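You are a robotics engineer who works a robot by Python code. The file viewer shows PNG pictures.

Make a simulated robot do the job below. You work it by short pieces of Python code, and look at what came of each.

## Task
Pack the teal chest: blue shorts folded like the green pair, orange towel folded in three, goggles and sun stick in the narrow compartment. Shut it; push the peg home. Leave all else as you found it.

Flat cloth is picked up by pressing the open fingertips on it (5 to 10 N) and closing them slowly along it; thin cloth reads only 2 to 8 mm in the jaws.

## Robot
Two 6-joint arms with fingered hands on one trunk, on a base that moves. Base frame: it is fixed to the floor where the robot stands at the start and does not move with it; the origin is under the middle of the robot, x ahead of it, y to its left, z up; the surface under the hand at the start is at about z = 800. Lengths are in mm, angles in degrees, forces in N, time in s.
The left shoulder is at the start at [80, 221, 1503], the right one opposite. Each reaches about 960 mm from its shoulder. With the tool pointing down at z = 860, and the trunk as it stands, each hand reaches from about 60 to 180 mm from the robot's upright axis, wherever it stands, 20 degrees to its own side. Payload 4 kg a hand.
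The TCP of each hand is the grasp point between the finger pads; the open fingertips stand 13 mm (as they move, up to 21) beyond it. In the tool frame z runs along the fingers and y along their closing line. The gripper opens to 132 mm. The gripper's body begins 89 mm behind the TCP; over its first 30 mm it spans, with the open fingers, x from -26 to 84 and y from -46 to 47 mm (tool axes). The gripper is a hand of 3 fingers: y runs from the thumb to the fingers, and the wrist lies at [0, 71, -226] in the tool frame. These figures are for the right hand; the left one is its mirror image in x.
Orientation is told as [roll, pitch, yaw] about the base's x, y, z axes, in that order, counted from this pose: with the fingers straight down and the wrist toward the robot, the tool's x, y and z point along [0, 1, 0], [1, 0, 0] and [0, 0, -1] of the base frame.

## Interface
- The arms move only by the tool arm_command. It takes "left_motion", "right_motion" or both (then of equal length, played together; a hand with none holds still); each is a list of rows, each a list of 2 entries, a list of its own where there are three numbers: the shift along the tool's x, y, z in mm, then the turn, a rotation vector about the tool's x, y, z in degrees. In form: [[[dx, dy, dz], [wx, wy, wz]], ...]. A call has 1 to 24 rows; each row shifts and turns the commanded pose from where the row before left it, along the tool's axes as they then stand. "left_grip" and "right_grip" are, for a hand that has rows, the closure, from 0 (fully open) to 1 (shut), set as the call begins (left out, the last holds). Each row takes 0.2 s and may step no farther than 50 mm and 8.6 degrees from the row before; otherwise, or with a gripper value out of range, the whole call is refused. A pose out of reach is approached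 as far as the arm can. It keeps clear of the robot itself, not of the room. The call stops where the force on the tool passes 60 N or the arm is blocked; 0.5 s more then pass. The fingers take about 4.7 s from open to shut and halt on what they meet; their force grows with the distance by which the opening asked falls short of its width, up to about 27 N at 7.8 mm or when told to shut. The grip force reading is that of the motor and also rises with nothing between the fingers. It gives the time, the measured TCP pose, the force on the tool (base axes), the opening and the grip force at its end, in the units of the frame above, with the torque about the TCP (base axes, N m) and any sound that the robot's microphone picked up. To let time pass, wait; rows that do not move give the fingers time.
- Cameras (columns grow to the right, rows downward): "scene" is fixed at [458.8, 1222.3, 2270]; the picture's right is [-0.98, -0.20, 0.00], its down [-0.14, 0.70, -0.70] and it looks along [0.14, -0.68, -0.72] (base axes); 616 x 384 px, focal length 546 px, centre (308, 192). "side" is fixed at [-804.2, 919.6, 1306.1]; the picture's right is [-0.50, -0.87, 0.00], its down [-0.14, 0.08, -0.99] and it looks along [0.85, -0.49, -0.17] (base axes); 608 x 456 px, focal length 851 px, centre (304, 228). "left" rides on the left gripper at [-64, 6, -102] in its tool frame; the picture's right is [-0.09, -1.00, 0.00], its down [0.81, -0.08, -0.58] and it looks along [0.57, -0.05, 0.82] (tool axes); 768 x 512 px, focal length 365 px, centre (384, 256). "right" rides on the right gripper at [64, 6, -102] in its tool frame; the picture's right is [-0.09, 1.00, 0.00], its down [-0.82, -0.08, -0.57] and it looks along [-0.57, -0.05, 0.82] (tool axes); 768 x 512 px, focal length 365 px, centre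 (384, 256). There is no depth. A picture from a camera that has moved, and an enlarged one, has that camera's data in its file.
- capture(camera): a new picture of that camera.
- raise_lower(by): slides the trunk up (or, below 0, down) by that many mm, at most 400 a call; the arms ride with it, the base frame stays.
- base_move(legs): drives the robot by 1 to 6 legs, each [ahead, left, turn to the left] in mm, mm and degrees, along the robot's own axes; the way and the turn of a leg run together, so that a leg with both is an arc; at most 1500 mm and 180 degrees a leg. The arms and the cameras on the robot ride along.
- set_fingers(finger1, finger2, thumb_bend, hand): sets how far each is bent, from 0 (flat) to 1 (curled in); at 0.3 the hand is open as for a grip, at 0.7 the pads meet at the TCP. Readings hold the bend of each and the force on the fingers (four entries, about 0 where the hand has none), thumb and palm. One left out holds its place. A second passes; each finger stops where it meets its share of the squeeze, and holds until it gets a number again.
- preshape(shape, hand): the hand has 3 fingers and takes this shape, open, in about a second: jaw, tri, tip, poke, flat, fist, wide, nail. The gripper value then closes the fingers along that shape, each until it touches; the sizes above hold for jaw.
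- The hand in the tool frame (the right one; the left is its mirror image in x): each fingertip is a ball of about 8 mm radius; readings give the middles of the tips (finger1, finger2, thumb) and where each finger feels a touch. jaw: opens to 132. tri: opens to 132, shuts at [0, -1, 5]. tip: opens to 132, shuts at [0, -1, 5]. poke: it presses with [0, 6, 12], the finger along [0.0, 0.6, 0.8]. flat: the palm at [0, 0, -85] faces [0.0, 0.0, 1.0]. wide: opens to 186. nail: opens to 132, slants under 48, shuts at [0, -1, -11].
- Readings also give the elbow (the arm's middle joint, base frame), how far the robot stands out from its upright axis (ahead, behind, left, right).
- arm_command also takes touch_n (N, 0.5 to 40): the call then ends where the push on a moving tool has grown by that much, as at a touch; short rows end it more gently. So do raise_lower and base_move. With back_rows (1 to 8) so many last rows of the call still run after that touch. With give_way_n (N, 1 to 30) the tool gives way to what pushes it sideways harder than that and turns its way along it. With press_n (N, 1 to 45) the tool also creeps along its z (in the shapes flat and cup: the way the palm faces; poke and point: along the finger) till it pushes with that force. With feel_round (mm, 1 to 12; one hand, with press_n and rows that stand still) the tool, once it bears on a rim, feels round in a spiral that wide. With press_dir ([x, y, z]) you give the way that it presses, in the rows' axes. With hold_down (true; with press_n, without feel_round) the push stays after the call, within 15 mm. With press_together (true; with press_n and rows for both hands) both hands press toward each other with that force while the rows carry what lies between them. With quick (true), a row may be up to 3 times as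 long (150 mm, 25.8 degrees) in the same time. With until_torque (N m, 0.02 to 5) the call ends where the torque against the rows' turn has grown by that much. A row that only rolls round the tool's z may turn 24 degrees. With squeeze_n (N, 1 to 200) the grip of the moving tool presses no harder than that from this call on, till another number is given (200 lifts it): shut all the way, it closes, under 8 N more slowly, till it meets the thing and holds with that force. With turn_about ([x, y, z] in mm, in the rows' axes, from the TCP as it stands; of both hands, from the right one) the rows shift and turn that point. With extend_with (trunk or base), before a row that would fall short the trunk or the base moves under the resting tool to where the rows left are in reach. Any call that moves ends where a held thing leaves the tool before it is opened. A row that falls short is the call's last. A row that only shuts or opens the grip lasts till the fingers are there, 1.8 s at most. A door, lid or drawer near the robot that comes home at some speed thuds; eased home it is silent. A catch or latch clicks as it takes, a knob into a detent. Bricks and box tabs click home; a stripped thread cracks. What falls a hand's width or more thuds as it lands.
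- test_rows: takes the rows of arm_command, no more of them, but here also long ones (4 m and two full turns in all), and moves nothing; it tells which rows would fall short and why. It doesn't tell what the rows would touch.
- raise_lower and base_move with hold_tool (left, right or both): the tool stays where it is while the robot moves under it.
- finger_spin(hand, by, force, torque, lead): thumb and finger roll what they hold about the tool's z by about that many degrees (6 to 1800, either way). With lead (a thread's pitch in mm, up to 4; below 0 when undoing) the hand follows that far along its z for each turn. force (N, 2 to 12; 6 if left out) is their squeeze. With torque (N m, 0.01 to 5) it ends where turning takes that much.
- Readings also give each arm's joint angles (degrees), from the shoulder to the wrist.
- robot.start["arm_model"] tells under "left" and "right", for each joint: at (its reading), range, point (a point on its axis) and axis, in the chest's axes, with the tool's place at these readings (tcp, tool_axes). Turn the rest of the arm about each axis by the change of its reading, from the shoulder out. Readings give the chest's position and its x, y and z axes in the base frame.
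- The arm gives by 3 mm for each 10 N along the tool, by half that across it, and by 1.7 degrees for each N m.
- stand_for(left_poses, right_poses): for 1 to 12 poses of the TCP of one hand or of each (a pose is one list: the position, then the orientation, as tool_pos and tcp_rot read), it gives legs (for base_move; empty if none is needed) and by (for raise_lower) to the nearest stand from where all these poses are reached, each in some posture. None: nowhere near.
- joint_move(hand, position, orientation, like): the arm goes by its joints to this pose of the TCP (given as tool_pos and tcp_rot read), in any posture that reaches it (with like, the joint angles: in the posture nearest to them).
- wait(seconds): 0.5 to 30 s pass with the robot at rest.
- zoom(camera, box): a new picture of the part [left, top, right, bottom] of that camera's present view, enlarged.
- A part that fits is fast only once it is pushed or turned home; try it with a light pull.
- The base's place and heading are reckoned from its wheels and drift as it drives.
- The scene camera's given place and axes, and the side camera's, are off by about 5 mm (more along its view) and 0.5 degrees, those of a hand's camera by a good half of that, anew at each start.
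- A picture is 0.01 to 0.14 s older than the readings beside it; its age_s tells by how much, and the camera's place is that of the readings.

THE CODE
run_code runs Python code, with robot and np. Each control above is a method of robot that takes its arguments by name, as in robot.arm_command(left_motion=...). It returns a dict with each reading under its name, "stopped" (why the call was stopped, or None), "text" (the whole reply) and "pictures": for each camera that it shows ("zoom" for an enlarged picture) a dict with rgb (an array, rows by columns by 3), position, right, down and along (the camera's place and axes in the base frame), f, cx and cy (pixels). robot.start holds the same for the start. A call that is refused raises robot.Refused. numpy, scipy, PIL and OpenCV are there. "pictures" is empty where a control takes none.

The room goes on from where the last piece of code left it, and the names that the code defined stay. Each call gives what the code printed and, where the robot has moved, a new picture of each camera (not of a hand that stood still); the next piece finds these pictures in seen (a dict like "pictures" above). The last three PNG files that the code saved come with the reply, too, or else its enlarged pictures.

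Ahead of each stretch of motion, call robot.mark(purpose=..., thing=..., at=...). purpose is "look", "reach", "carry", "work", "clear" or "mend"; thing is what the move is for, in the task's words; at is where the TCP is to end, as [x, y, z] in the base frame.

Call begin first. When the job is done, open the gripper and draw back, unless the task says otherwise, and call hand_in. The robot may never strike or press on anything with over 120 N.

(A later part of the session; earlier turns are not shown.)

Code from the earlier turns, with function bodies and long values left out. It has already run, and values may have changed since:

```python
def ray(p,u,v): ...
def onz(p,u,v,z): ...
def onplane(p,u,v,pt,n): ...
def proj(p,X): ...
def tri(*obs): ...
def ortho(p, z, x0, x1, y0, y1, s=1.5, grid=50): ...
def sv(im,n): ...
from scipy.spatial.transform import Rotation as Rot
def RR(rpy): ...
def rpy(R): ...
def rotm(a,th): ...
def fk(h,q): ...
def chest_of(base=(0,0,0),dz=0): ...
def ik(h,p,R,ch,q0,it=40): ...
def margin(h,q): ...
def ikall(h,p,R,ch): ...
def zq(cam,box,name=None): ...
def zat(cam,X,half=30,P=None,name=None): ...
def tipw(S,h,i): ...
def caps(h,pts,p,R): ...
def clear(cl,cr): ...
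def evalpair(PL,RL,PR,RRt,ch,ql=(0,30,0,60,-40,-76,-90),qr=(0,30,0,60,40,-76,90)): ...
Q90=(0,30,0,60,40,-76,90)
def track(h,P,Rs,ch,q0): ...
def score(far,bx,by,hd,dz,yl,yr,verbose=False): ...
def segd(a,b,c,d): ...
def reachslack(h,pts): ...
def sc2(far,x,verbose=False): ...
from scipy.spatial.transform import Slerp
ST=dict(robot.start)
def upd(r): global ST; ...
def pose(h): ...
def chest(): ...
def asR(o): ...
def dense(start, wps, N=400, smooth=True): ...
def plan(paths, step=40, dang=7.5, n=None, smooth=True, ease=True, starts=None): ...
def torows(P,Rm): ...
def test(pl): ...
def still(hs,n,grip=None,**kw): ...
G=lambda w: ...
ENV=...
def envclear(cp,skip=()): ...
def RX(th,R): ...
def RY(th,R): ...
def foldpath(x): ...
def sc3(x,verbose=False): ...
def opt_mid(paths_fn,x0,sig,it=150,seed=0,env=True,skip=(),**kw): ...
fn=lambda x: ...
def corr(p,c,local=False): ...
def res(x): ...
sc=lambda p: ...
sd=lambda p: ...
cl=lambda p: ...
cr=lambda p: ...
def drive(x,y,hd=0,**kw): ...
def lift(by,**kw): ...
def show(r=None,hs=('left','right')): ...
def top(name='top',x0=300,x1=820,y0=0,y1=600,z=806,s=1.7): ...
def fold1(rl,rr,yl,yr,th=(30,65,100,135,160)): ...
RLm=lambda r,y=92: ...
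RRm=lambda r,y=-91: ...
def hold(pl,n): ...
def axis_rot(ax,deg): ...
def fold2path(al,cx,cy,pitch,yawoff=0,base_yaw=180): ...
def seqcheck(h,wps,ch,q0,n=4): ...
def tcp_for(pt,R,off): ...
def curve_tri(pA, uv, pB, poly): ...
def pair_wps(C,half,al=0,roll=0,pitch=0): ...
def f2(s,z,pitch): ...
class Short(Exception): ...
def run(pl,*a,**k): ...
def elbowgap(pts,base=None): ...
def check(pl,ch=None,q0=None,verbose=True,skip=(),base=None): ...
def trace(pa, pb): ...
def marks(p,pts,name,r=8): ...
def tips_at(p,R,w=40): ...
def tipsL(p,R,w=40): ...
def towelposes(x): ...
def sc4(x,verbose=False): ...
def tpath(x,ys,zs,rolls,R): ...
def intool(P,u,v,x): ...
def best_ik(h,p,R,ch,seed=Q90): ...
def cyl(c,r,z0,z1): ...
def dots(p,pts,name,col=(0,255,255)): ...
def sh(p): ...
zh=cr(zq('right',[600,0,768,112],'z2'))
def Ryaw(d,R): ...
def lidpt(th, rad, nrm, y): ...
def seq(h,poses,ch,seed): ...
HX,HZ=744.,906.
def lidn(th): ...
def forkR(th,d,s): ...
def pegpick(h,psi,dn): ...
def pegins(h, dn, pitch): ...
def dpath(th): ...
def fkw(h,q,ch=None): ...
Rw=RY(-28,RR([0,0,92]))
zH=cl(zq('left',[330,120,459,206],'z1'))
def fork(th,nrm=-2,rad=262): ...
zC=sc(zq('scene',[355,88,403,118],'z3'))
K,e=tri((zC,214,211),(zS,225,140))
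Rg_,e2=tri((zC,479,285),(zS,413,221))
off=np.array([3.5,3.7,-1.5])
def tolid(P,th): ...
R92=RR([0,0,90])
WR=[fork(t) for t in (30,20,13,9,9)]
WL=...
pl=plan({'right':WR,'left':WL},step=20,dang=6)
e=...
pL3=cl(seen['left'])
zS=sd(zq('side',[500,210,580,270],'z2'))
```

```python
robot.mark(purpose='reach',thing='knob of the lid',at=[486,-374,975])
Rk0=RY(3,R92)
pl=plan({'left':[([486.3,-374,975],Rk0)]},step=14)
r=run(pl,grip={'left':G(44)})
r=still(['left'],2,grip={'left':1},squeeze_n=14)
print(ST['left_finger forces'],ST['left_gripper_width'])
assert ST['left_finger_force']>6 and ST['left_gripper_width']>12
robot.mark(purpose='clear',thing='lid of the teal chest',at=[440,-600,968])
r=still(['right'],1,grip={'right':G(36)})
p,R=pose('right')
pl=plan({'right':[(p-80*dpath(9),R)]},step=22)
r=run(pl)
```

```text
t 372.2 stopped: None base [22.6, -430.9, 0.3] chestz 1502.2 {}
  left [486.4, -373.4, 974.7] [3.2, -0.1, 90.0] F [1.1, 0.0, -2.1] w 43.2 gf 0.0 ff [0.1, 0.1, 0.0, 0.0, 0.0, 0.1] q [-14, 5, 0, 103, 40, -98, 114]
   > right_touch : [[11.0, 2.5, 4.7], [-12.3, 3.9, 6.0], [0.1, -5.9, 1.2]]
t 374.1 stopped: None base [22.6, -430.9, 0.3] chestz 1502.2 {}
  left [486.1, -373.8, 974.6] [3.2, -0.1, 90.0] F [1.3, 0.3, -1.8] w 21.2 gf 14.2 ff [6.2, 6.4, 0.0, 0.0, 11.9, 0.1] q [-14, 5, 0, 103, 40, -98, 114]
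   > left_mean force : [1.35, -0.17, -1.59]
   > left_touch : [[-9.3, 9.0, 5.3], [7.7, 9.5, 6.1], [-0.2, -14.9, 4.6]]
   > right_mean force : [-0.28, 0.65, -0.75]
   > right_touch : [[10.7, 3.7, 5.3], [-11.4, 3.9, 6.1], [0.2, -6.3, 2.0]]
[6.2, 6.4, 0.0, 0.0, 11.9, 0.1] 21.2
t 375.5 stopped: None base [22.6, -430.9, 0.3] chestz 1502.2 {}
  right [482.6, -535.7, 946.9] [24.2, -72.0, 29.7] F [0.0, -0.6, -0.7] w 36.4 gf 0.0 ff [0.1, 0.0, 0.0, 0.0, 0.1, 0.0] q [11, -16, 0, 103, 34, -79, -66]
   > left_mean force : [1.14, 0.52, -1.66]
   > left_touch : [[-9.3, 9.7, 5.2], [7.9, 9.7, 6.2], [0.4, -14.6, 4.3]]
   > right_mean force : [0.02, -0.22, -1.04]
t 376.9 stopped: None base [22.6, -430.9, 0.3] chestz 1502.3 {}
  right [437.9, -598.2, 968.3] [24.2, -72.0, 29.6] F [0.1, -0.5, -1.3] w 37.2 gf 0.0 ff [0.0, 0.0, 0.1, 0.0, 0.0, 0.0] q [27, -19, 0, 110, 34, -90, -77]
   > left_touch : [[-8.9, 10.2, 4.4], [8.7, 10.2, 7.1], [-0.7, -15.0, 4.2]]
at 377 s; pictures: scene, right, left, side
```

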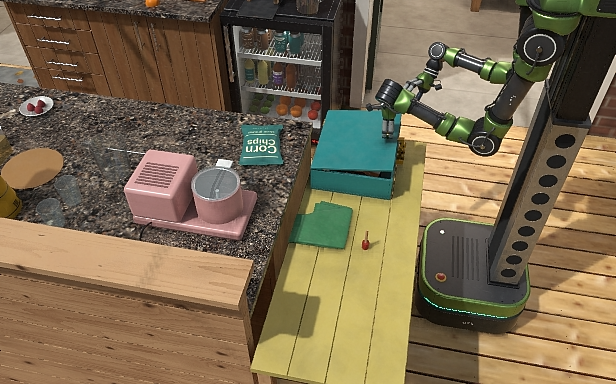

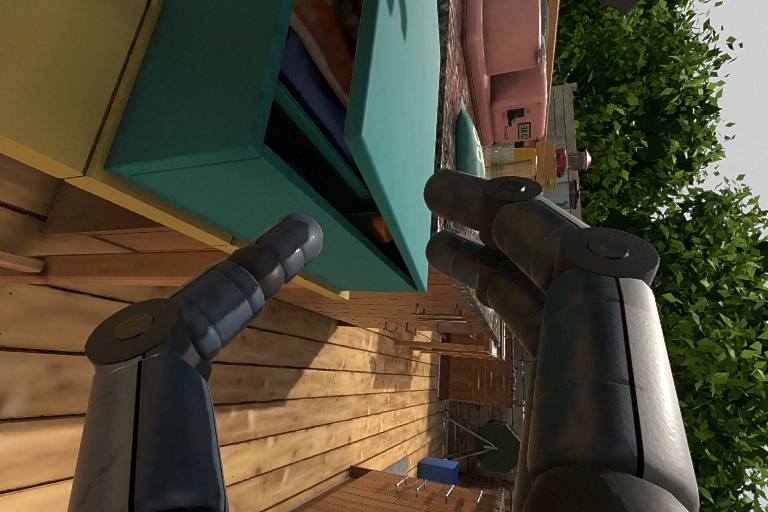

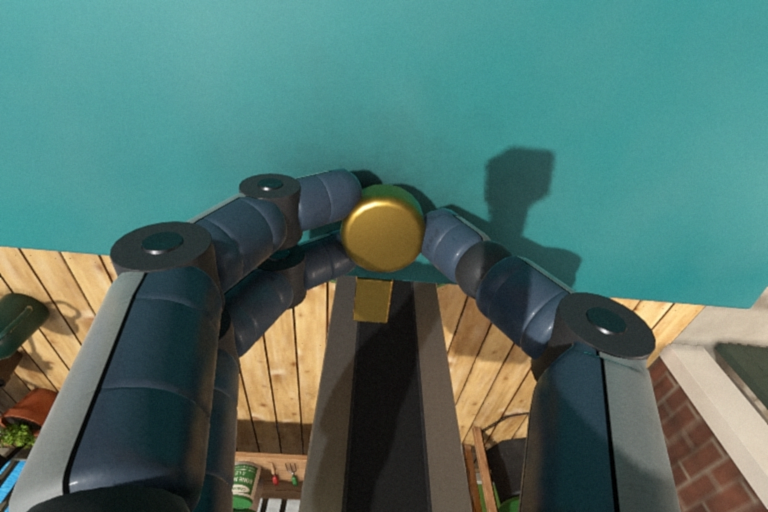

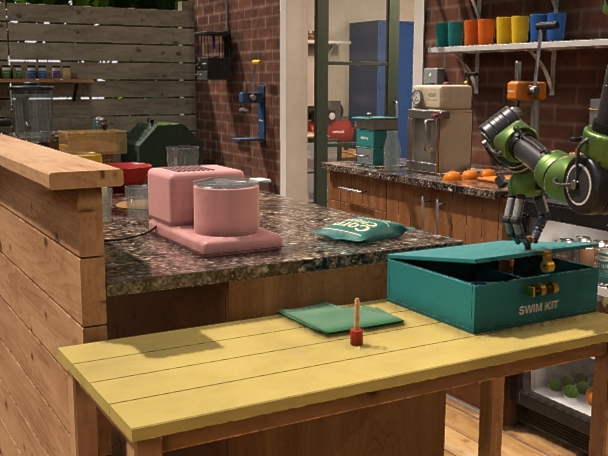

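```python
p0,R0=pose('left');Hh=np.array([HX,0,HZ])
def about(a,f=0.6):
    return Hh+rotm([0,1,0],np.radians(-a))@(p0-Hh), rotm([0,1,0],np.radians(-a*f))@R0
print(about(9)[0])
pl=plan({'left':[about(a) for a in (3,6,9,10.2)]},n=12,ease=False)
robot.mark(purpose='work',thing='lid of the teal chest',at=about(9)[0].round().tolist())
try: r=run(pl,touch_n=7)
except Short as e: print('stop',e)
print([l for l in ST.get('text','').split('\n') if 'sound' in l.lower()], {k:v for k,v in ST.items() if 'sound' in k.lower() or 'heard' in k.lower()})
zS=sd(zq('side',[490,235,608,323],'z2'))
```

```text
[ 478.58 -373.9   933.21]
t 378.7 stopped: stopped in row 6 (left hand): the force on the tool changed by as much as was asked; the commanded pose now lies on the row's line, as far along as the tool got base [22.6, -430.8, 0.3] chestz 1502.2 {}
  left [484.0, -373.2, 973.2] [1.3, 0.9, 57.9] F [-1.5, 3.2, -2.0] w 19.6 gf 14.6 ff [8.1, 9.2, 0.1, 0.1, 11.1, 0.1] q [-14, 9, 0, 97, 43, -115, 88]
   > left_touch : [[-8.7, 11.4, 5.0], [7.6, 7.6, 5.2], [-1.8, -14.2, 3.9]]
   > left hand out of reach, approached as far as the arm can : row 5 (row 5: joint 5 at its end (1 is at the shoulder); short by 1.0 mm and 7.0 degrees)
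   > stopped in row 6 (left hand) : the force on the tool changed by as much as was asked; the commanded pose now lies on the row's line, as far along as the tool got
stop stopped in row 6 (left hand): the force on the tool changed by as much as was asked; the commanded pose now lies on the row's line, as far along as the tool got
[] {}
at 379 s; pictures: scene, left, side, z2.png
```

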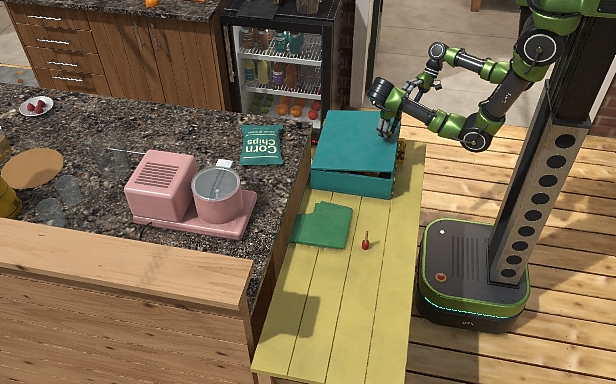

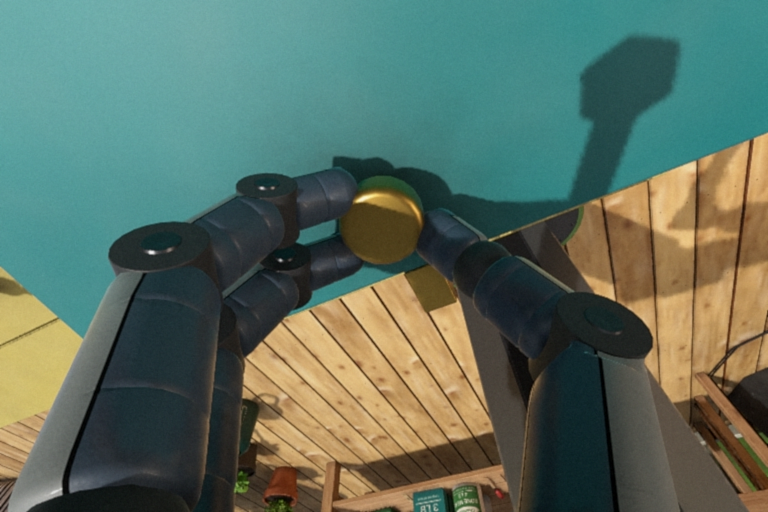

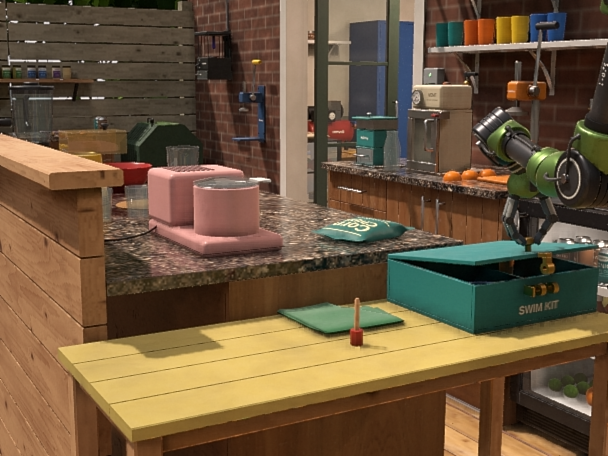

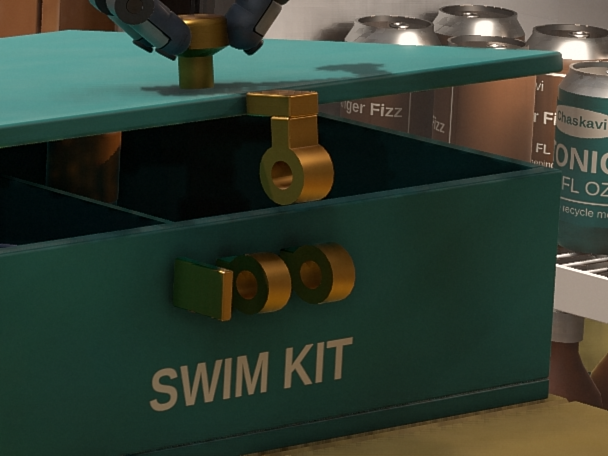

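```python
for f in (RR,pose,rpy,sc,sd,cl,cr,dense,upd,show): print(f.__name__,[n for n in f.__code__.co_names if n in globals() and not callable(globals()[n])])
R0=np.array([[0,1,0],[1,0,0],[0,0,-1.]]).T
print(pose('left'),pose('right')[1].round(2),dpath(9))
zC=sc(zq('scene',[305,108,415,198],'z3'))
```

```text
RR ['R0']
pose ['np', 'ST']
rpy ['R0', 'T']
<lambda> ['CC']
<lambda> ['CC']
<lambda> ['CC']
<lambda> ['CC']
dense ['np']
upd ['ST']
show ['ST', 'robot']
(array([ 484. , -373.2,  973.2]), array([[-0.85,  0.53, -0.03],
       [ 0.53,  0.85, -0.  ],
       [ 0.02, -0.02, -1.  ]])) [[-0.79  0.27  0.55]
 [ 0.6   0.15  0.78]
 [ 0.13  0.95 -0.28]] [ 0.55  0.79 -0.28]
at 379 s; pictures: z3.png
```

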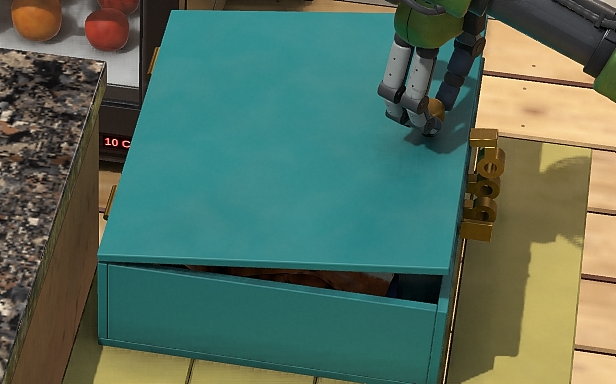

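```python
pk0,Rk0=pose('left')
def about(a,f=0.7):
    return Hh+rotm([0,1,0],np.radians(-a))@(pk0+[1,-.5,0]-Hh), rotm([0,1,0],np.radians(-a*f))@Rk0
pl=plan({'left':[about(a) for a in (3,6,8.7,10)]},n=12,ease=False)
o,q=check(pl,skip=('lid','chest','sun'));print(o[:,1].round(),pl['left'][0][-1])
robot.mark(purpose='work',thing='lid of the teal chest',at=about(9)[0].round().tolist())
try: r=run(pl,touch_n=9)
except Short as e: print('stop',e)
print({k:v for k,v in ST.items() if 'sound' in k.lower() or 'heard' in k.lower()})
zS=sd(zq('side',[490,235,608,323],'z2'))
```

```text
rows 12 L err 0 marg 1 dq 1 | R err 0 marg 25 dq 0 | clear 153 at 12 env (279, 'counter', 5, 'left', 4) elbow 128 qend {'left': [-15, 4, 0, 96, 38, -105, 80], 'right': [27, -19, 0, 109, 34, -90, -77]}
[ 0.  1.  2.  2.  3.  4.  5.  6.  6.  7.  8.  9. 10.] [ 477.27 -373.7   927.2 ]
t 381.6 stopped: stopped in row 12 (left hand): the force on the tool changed by as much as was asked; the commanded pose now lies on the row's line, as far along as the tool got base [22.7, -430.9, 0.3] chestz 1502.2 {}
  left [477.5, -373.3, 937.0] [-3.8, -2.1, 57.4] F [-2.8, 5.0, 1.1] w 19.8 gf 13.5 ff [9.3, 9.4, 0.0, 0.0, 12.4, 0.0] q [-15, 4, 0, 98, 39, -107, 81]
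   > left_touch : [[-8.5, 11.1, 4.8], [7.4, 8.0, 5.0], [-0.9, -13.8, 4.4]]
   > stopped in row 12 (left hand) : the force on the tool changed by as much as was asked; the commanded pose now lies on the row's line, as far along as the tool got
stop stopped in row 12 (left hand): the force on the tool changed by as much as was asked; the commanded pose now lies on the row's line, as far along as the tool got
{}
at 382 s; pictures: scene, left, side, z2.png
```

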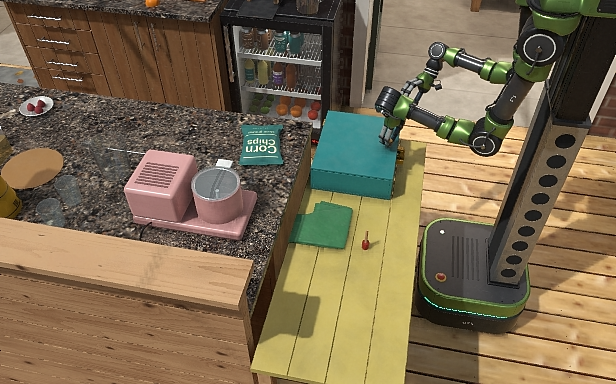

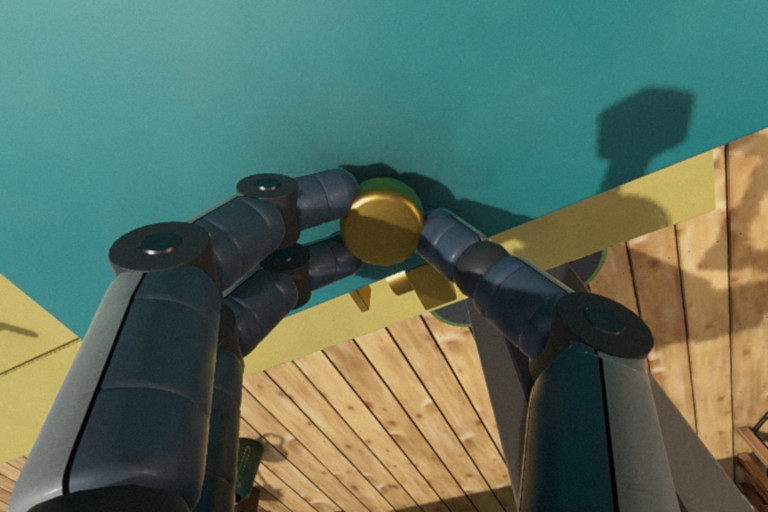

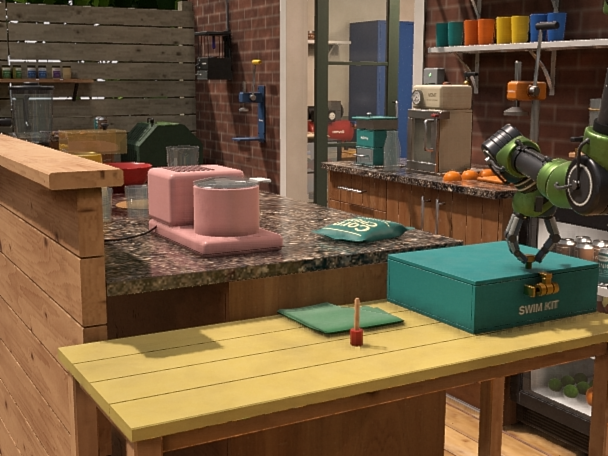

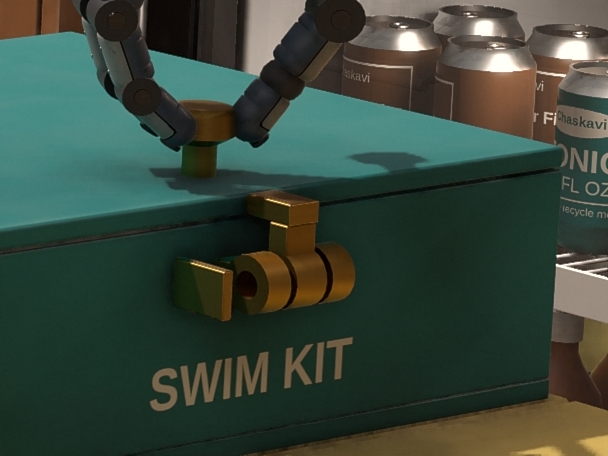

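```python
zS=sd(zq('side',[515,265,567,304],'z2'))
zR=cr(robot.capture(camera='right')['pictures']['right']);sv(zR['rgb'],'z1')
zC=sc(zq('scene',[384,138,420,168],'z3'))
```

```text
at 382 s; pictures: z2.png, z1.png, z3.png
```

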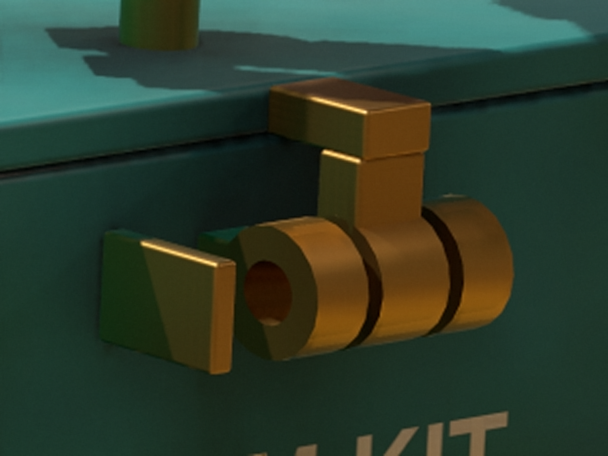

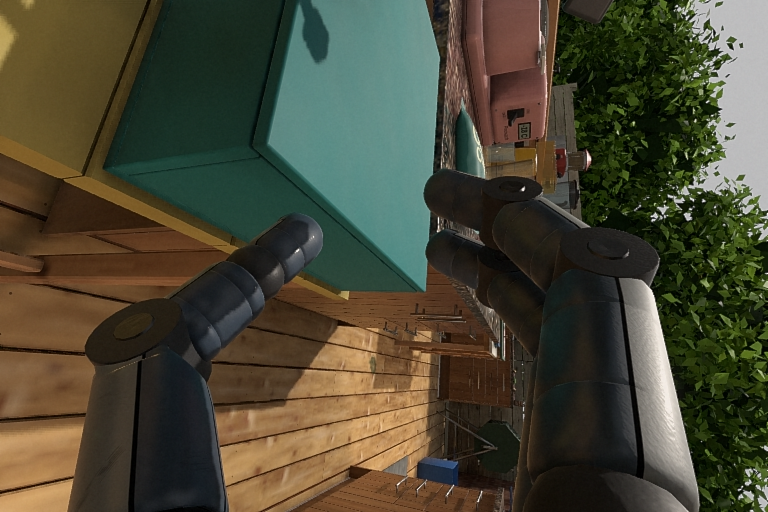

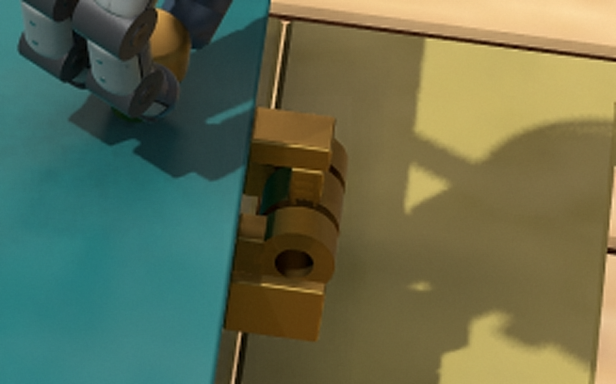

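```python
zS1=sd(zq('side',[510,270,570,315]));zC1=sc(zq('scene',[388,140,424,170]))
A,eA=tri((zS1,409,184),(zC1,256,160));B,eB=tri((zS1,283,204),(zC1,244,238));print('true: A +y face',A,eA,'B +y face',B,eB)
zax=A[2]-1.5
print('told A hole',onz(zH,521,317,zax),'A faces',onz(zH,509,402,zax+2),onz(zH,602,415,zax+2),'B faces',onz(zH,256,372,zax+2),onz(zH,345,382,zax+2),'plate',onz(zH,93,325,zax+11),onz(zH,127,327,zax+11),'root',onz(zH,133,112,zax+11),onz(zH,592,183,zax+8))
print('zh',onz(zh,0,0,zax) if False else '')
for by in (-110,-150,-190):
  for dz in (0,-60):
    ch=chest_of((22,by,0),dz)
    print(by,dz,'pick',[seq('right',[([505,36,823],pegpick('right',psi,28))],ch,[-30,10,0,80,70,-50,20])[0] for psi in (40,55)])
    print('     ins',seq('right',[([424,-480,877],pegins('right',28,4)),([424,-410,877],pegins('right',28,4))],ch,[0,-20,0,100,-30,-50,40]))
    print('     brace',seq('left',[([458,-185,868],RX(-45,RR([0,0,90])))],ch,Q90),seq('left',[([458,-185,868],RY(-20,RX(-40,RR([0,0,90]))))],ch,Q90))
```

```text
true: A +y face [ 420.6 -390.5  879.2] [0.3, 0.3] B +y face [ 421.3 -355.4  879.1] [0.0, 0.0]
told A hole [ 424.7  -385.06  877.7 ] A faces [ 413.01 -384.64  879.7 ] [ 412.85 -397.61  879.7 ] B faces [ 412.73 -349.89  879.7 ] [ 412.9  -362.04  879.7 ] plate [ 415.45 -327.91  888.7 ] [ 415.75 -332.32  888.7 ] root [ 442.84 -330.15  888.7 ] [ 442.23 -391.05  885.7 ]
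zh 
-110 0 pick [(0, 43, 114, [-32, 5, 55, 88, -47, -3]), (0, 34, 140, [-25, 12, 46, 80, -65, -8])]
     ins [(0, 37, 16, [19, -29, 91, -27, -18, 31]), (0, 36, 95, [-12, -30, 91, -54, -36, 77])]
     brace [(0, 40, 127, [-14, 3, 67, 90, -75, 71])] [(0, 47, 107, [-17, -4, 77, 87, -68, 55])]
-110 -60 pick [(0, 61, 106, [-32, -1, 73, 77, -49, 14]), (0, 47, 121, [-25, 5, 67, 74, -68, 7])]
     ins [(0, 32, 9, [19, -34, 105, -18, -26, 22]), (0, 32, 102, [-12, -34, 105, -46, -42, 66])]
     brace [(0, 39, 116, [-14, -1, 82, 87, -76, 82])] [(0, 46, 101, [-17, -7, 90, 83, -69, 66])]
-150 0 pick [(0, 37, 114, [-37, 9, 49, 92, -42, -5]), (0, 28, 143, [-30, 16, 40, 83, -61, -9])]
     ins [(0, 36, 60, [1, -30, 91, -49, -27, 64]), (0, 38, 129, [-28, -28, 90, -55, -48, 88])]
     brace [(0, 34, 128, [-7, 2, 69, 88, -81, 71])] [(0, 41, 104, [-10, -6, 78, 85, -74, 54])]
-150 -60 pick [(0, 57, 106, [-37, 3, 69, 78, -44, 15]), (0, 51, 122, [-30, 8, 63, 75, -63, 7])]
     ins [(0, 31, 63, [1, -35, 105, -38, -34, 51]), (0, 34, 141, [-28, -32, 104, -49, -54, 79])]
     brace [(0, 33, 116, [-7, -2, 83, 86, -82, 82])] [(0, 40, 97, [-10, -9, 92, 82, -75, 65])]
-190 0 pick [(0, 30, 116, [-42, 15, 42, 98, -39, -9]), (0, 18, 151, [-35, 22, 30, 88, -57, -14])]
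     ins [(0, 37, 105, [-16, -29, 91, -55, -40, 80]), (0, 41, 146, [-40, -25, 89, -53, -58, 95])]
     brace [(0, 28, 131, [-1, 1, 69, 86, -87, 70])] [(0, 34, 102, [-3, -6, 79, 83, -81, 54])]
-190 -60 pick [(0, 52, 104, [-42, 7, 64, 79, -39, 15]), (0, 46, 124, [-35, 12, 58, 77, -59, 7])]
     ins [(0, 32, 114, [-16, -34, 105, -47, -45, 70]), (0, 37, 160, [-40, -29, 102, -49, -64, 86])]
     brace [(0, 27, 116, [-1, -2, 84, 85, -88, 82])] [(0, 32, 93, [-3, -9, 92, 81, -83, 64])]
at 382 s; pictures: 591_zoom.png, 592_zoom.png
```

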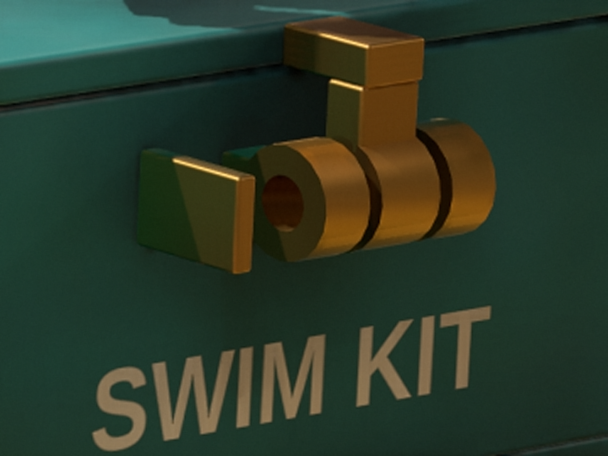

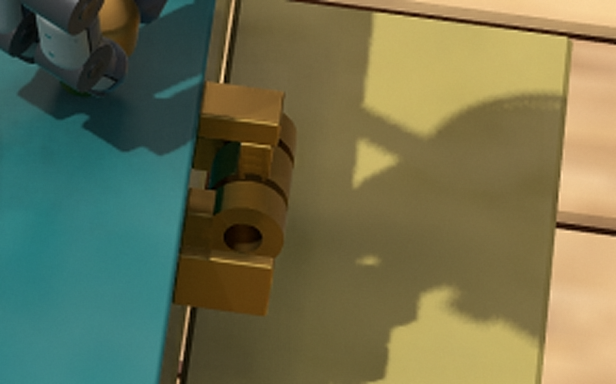

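```python
robot.mark(purpose='clear',thing='knob of the lid',at=[430,-130,1060])
r=still(['left'],2,grip={'left':G(46)})
pl_,Rl_=pose('left');pr_,Rr_=pose('right')
Rpk=pegpick('right',45,28)
Rmid=Slerp([0,1],Rot.from_matrix([Rr_,Rpk]))(.7).as_matrix();Rq=Slerp([0,1],Rot.from_matrix([Rr_,Rpk]))(.15).as_matrix()
Rpark=RY(-15,RR([0,0,90]))
pl=plan({'left':[(pl_+[0,0,45],Rl_),([455,-270,1030],RY(-10,RR([0,0,75]))),([430,-120,1040],Rpark)],'right':[(pr_+[-3,0,25],Rq),([425,-530,1025],Slerp([0,1],Rot.from_matrix([Rr_,Rpk]))(.4).as_matrix()),([420,-410,1020],Rmid)]},step=35,dang=7)
o,q=check(pl,skip=('lid','sun'))
ch2=chest_of((22.6,-170,0.3),0);dy=np.array([0,261,0.])
pl2=plan({'right':[([440,-50,935],Rpk),(np.array([505,36,823.])-60*Rpk[:,2],Rpk)],'left':[(np.array([430,-120,1040.])+dy,Rpark)]*2},starts={'right':(np.array([420,-410,1020.])+dy,Rmid),'left':(np.array([430,-120,1040.])+dy,Rpark)})
o2,q2=check(pl2,ch=ch2,q0=q,skip=('lid','sun'),base=(22.6,-170,0))
```

```text
t 383.8 stopped: None base [22.6, -430.9, 0.3] chestz 1502.3 {}
  left [477.3, -373.8, 937.5] [-3.9, -2.2, 57.5] F [1.3, -0.3, -1.8] w 46.0 gf 0.1 ff [0.0, 0.0, 0.0, 0.0, 0.1, 0.1] q [-15, 4, 0, 98, 39, -107, 81]
   > left_mean force : [1.19, 1.08, -1.71]
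   > right_mean force : [-0.17, -0.41, -1.13]
rows 10 L err 24 marg 0 dq 7 | R err 0 marg 11 dq 12 | clear 157 at 0 env (19, 'chest', 4, 'left', 1) elbow 33 qend {'left': [30, -6, 0, 125, 49, -115, 79], 'right': [-13, -23, 0, 118, 55, -82, 9]}
rows 7 L err 25 marg 0 dq 0 | R err 0 marg 32 dq 10 | clear 146 at 7 env (0, 'peg', 4, 'right', 7) elbow 100 qend {'left': [31, -6, 0, 125, 49, -115, 79], 'right': [-36, 0, 0, 67, 82, -48, 6]}
at 384 s; pictures: scene, left, side
```

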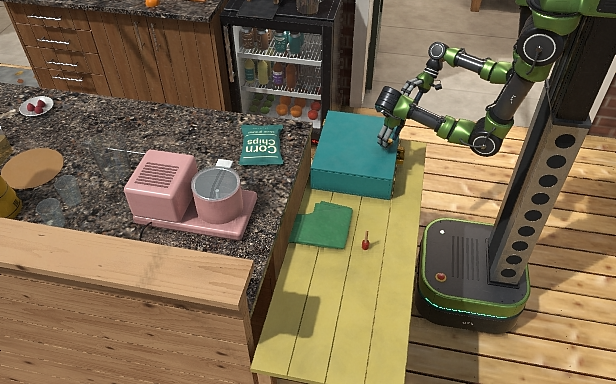

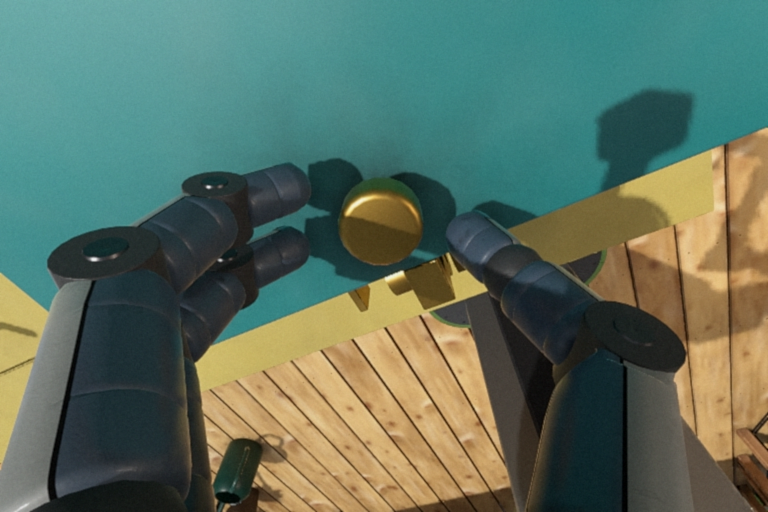

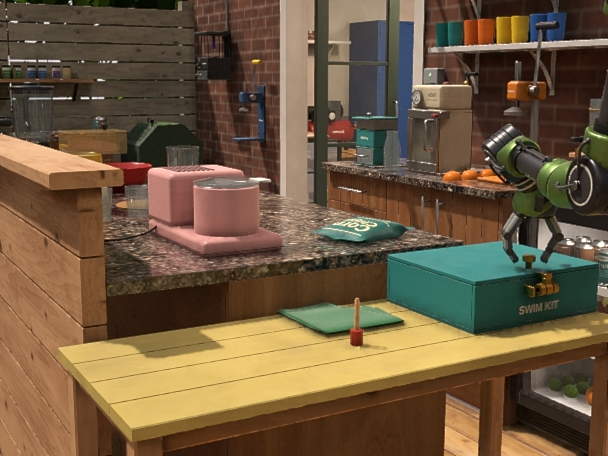

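```python
Rpark=RY(-35,RR([0,0,100]))
SL=Slerp([0,1],Rot.from_matrix([Rr_,Rpk]))
pl=plan({'left':[(pl_+[2,0,42],RY(-5,Rl_)),([480,-280,1015],RY(-24,RR([0,0,80]))),([480,-130,1015],Rpark)],'right':[(pr_+[0,0,25],SL(.12).as_matrix()),([445,-530,1020],SL(.4).as_matrix()),([450,-410,1015],SL(.72).as_matrix())]},step=35,dang=7)
o,q=check(pl,skip=('lid','sun'))
assert o[:,0].max()<1 and o[:,3].max()<1
r=run(pl,grip={'right':G(56)},squeeze_n=200)
robot.mark(purpose='reach',thing='peg',at=[505,36,823])
r=drive(22.6,-170,0.3)
```

```text
rows 10 L err 0 marg 6 dq 8 | R err 0 marg 12 dq 11 | clear 157 at 0 env (24, 'chest', 4, 'left', 1) elbow 35 qend {'left': [31, -14, 0, 121, 55, -93, 65], 'right': [-12, -18, 0, 114, 56, -83, 10]}
t 386.5 stopped: None base [22.6, -430.9, 0.3] chestz 1502.3 {}
  left [481.1, -130.5, 1014.2] [-35.2, 5.7, 98.5] F [0.9, -1.4, 0.3] w 46.0 gf 0.1 ff [0.0, 0.0, 0.0, 0.0, 0.0, 0.0] q [31, -15, 0, 122, 55, -92, 65]
  right [449.2, -409.0, 1014.7] [64.4, -21.5, -34.2] F [0.5, -0.5, -0.9] w 55.8 gf 0.0 ff [0.0, 0.1, 0.1, 0.0, 0.0, 0.0] q [-12, -19, 0, 114, 56, -83, 10]
t 388.9 stopped: None base [18.6, -165.7, 0.7] chestz 1502.2 {}
  left [479.6, 136.1, 1014.0] [-35.1, 5.8, 98.8] F [0.7, -0.9, 0.0] w 46.0 gf 0.0 ff [0.1, 0.0, 0.0, 0.0, 0.0, 0.1] q [31, -15, 0, 122, 55, -92, 65]
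  right [448.8, -142.5, 1014.8] [64.4, -21.5, -34.1] F [0.4, 0.0, -0.6] w 55.8 gf 0.1 ff [0.0, 0.0, 0.0, 0.0, 0.0, 0.0] q [-12, -19, 0, 114, 56, -83, 10]
at 389 s; pictures: scene, right, left, side
```

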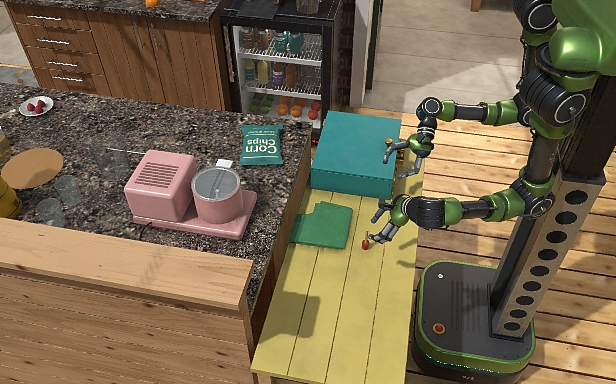

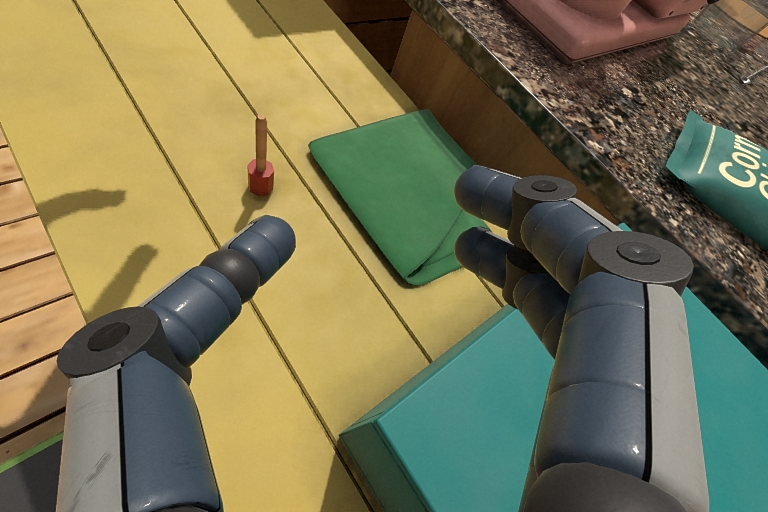

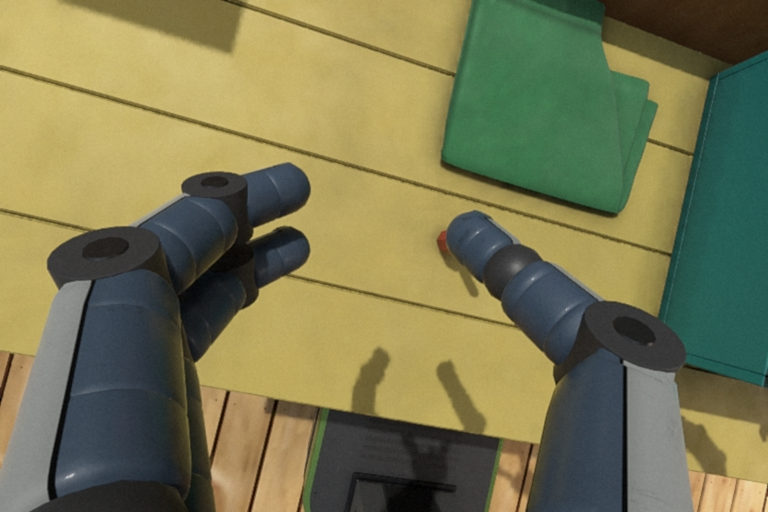

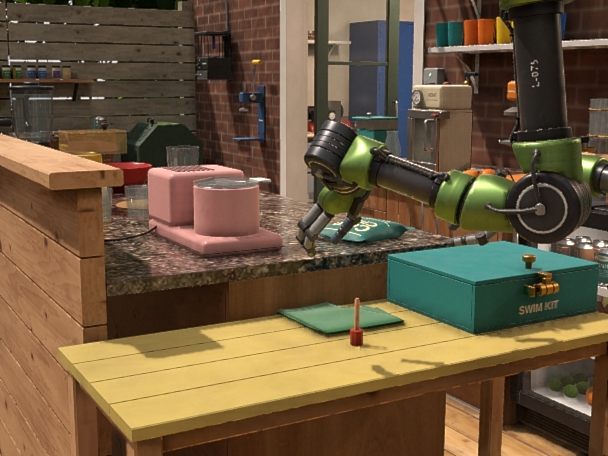

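```python
pA=cr(seen['right']);zA=cr(zq('right',[200,110,335,200],'z1'))
zS=sd(zq('side',[322,292,398,349],'z2'))
print('tip',onz(pA,261,118,892),'head top',onz(pA,261,168,829),'chest corner',onz(pA,339,435,800.5))
```

```text
tip [503.27  39.38 892.  ] head top [504.55  41.41 829.  ] chest corner [ 444.35 -198.21  800.5 ]
at 389 s; pictures: z1.png, z2.png
```

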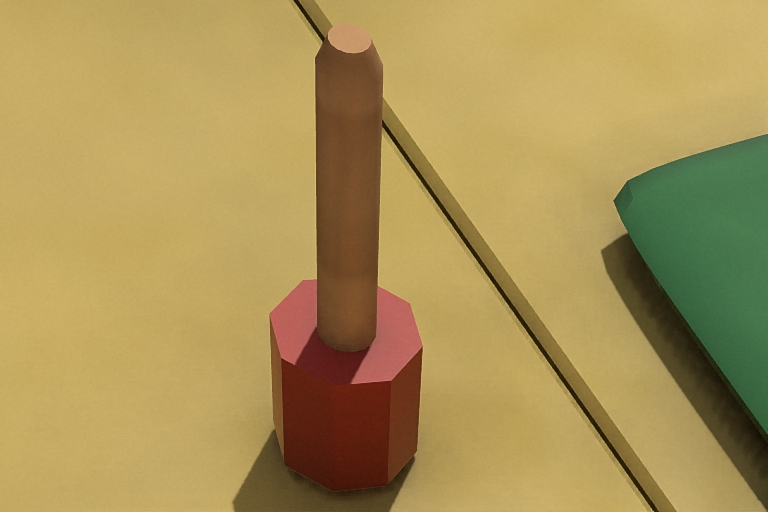

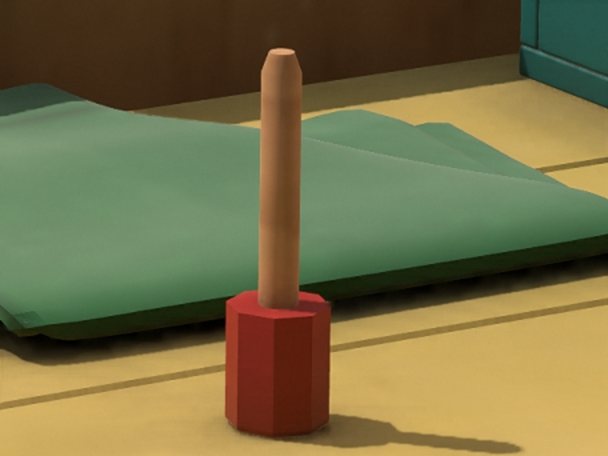

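```python
print(onz(zA,346,441,800.5),onz(zA,346,330,830.5),onz(zA,349,38,892.5))
V=[(304,280),(270,315),(282,358),(333,383),(391,380),(422,347),(410,303)]
Vw=np.array([onz(zA,*v,830.5) for v in V]);c=onz(zA,346,330,830.5)
print(np.linalg.norm((Vw-c)[:,:2],axis=1).round(1),np.degrees(np.arctan2(*(Vw-c)[:,[1,0]].T)).round())
ENV['chest']=([444,-552,800],[744,-198,911]);ENV.pop('lid',None);ENV.pop('sun',None)
Rpk=pegpick('right',45,28)
pg0=np.array([504.5,41,820.3])
ppre=pg0-5*Rpk[:,2]-50*Rpk[:,2]
pl=plan({'right':[([450,-60,925],Rpk),(ppre,Rpk)]},step=28,dang=7)
o,q=check(pl,skip=('peg',))
r=run(pl,grip={'right':G(48)})
```

```text
[504.01  40.58 800.5 ] [503.77  40.3  830.5 ] [503.97  40.16 892.5 ]
[12.3 12.2 12.2 11.8 12.4 12.5 12.6] [  96.  143. -173. -128.  -82.  -39.    7.]
rows 9 L err 0 marg 23 dq 0 | R err 0 marg 36 dq 7 | clear 134 at 9 env (23, 'chest', 1, 'right', 9) elbow 90 qend {'left': [31, -14, 0, 121, 55, -92, 65], 'right': [-35, 1, 0, 64, 83, -48, 4]}
t 391.3 stopped: None base [18.7, -165.8, 0.6] chestz 1502.3 {}
  right [470.2, 6.3, 846.2] [62.1, 0.1, -44.9] F [0.3, -0.4, -0.8] w 47.2 gf 0.1 ff [0.0, 0.0, 0.0, 0.0, 0.0, 0.0] q [-36, 1, 0, 65, 83, -48, 4]
at 391 s; pictures: scene, right, side
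```

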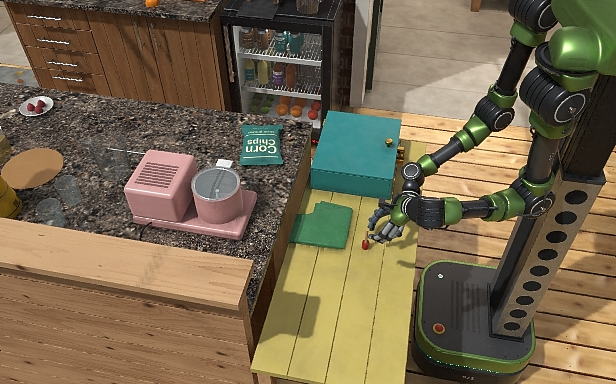

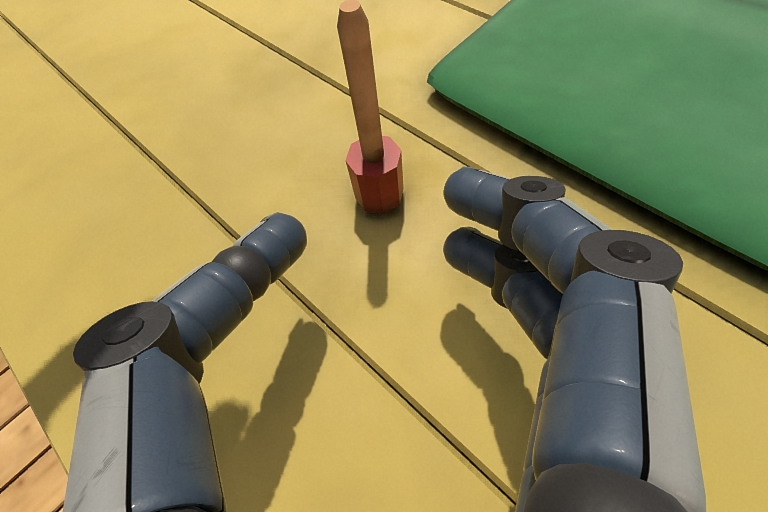

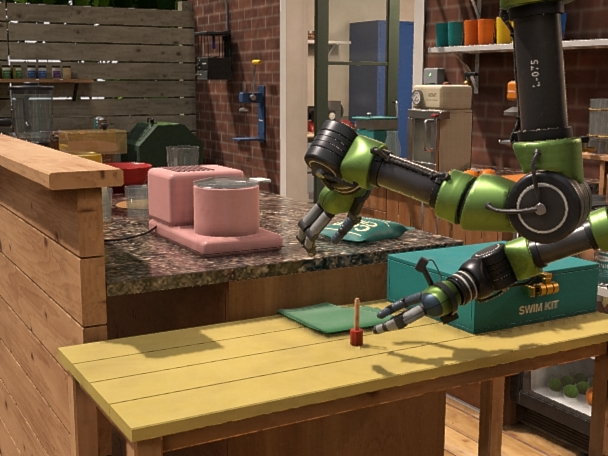

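```python
pB=cr(seen['right'])
print(onz(pB,374,156,830.5),tri((pB,350,7),(zA,349,38)))
Rpk=pegpick('right',31,28)
pg0=np.array([504.0,40.4,820.6])
ppk=pg0-5*Rpk[:,2]
pl=plan({'right':[(ppk-25*Rpk[:,2],Rpk),(ppk,Rpk)]},step=10,dang=5)
o,q=check(pl,skip=('peg',))
print('lower finger',ppk+Rpk@[-12,20,5],'upper',ppk+Rpk@[12,20,5])
r=run(pl)
zS=sd(zq('side',[322,285,412,352],'z2'))
```

```text
[504.46  40.84 830.5 ] (array([503.8,  40. , 892.8]), [0.1, 0.1])
rows 6 L err 0 marg 23 dq 0 | R err 0 marg 37 dq 7 | clear 100 at 6 env (32, 'chest', 1, 'right', 1) elbow 98 qend {'left': [31, -15, 0, 121, 55, -92, 65], 'right': [-44, 9, 0, 49, 104, -29, -8]}
lower finger [509.47  20.36 810.  ] upper [519.13  26.16 831.2 ]
t 393.0 stopped: None base [18.7, -165.8, 0.6] chestz 1502.3 {}
  right [500.3, 37.9, 823.4] [61.9, 0.1, -59.1] F [0.2, -0.3, -0.4] w 47.2 gf 0.1 ff [0.0, 0.1, 0.0, 0.1, 0.1, 0.0] q [-44, 8, 0, 51, 103, -28, -7]
at 393 s; pictures: scene, right, side, z2.png
```

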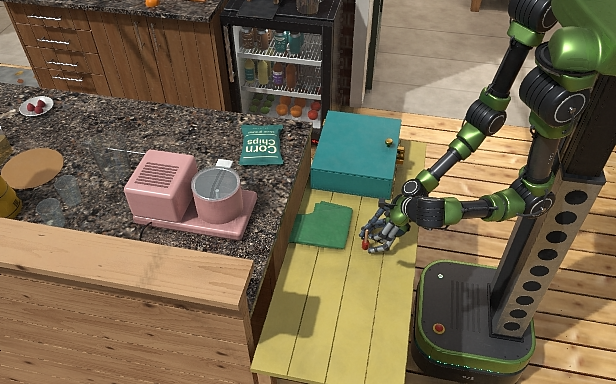

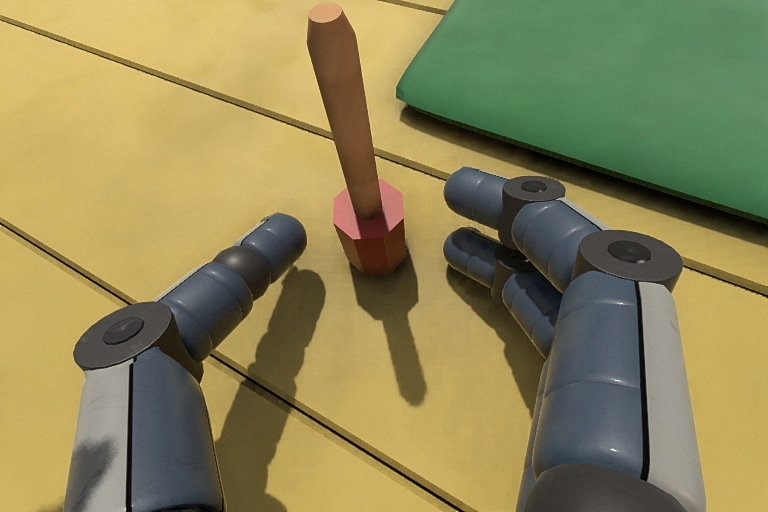

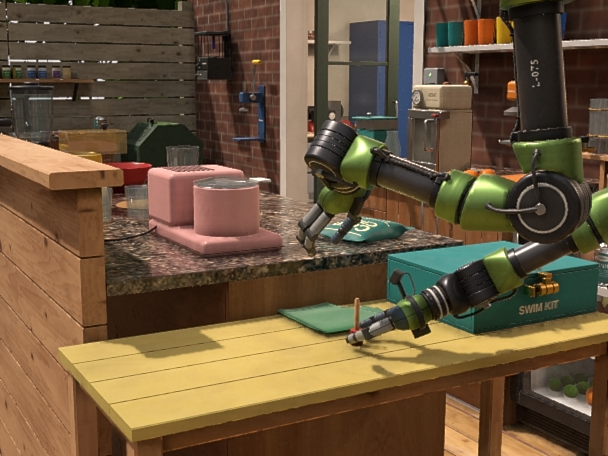

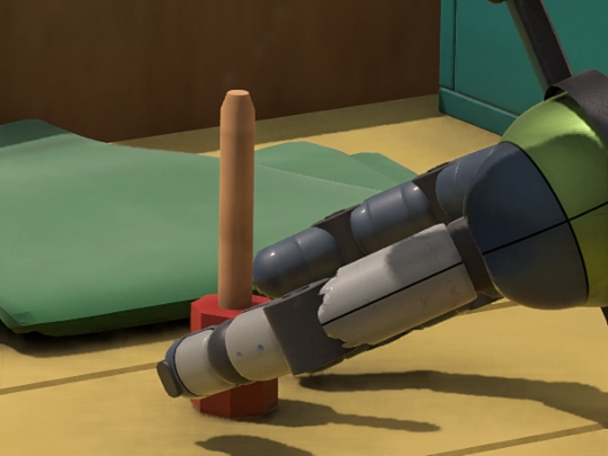

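```python
pl=plan({'right':[(ppk-[0,0,1.2],Rpk)]},n=1)
r=run(pl,grip={'right':1},tail=2,squeeze_n=200)
if ST['right_finger_force']<15: r=still(['right'],3)
zS=sd(zq('side',[322,285,412,352],'z2'))
```

```text
t 394.2 stopped: None base [18.7, -165.8, 0.6] chestz 1502.3 {}
  right [500.0, 38.3, 821.9] [61.9, 0.1, -59.1] F [0.2, -0.5, 0.7] w 15.2 gf 8.8 ff [1.7, 1.0, 0.1, 0.0, 2.8, 0.0] q [-44, 9, 0, 50, 104, -28, -8]
   > left_mean force : [1.02, -1.17, -0.07]
   > right_mean force : [0.25, -0.54, -0.29]
   > right_touch : [[11.6, 13.1, 6.3], [-10.2, 11.9, 9.1], [0.6, -10.2, 6.1]]
t 394.9 stopped: None base [18.7, -165.8, 0.6] chestz 1502.2 {}
  right [500.0, 38.1, 821.6] [61.9, 0.1, -59.1] F [0.2, -0.6, -0.3] w 18.0 gf 26.9 ff [14.5, 11.6, 0.0, 0.0, 26.9, 0.0] q [-44, 9, 0, 50, 104, -28, -8]
   > left_mean force : [1.01, -1.16, -0.07]
   > right_mean force : [0.19, -0.49, -0.1]
   > right_touch : [[11.2, 14.1, 4.6], [-10.1, 12.3, 7.1], [-0.9, -9.9, 3.9]]
at 395 s; pictures: scene, right, side, z2.png
```

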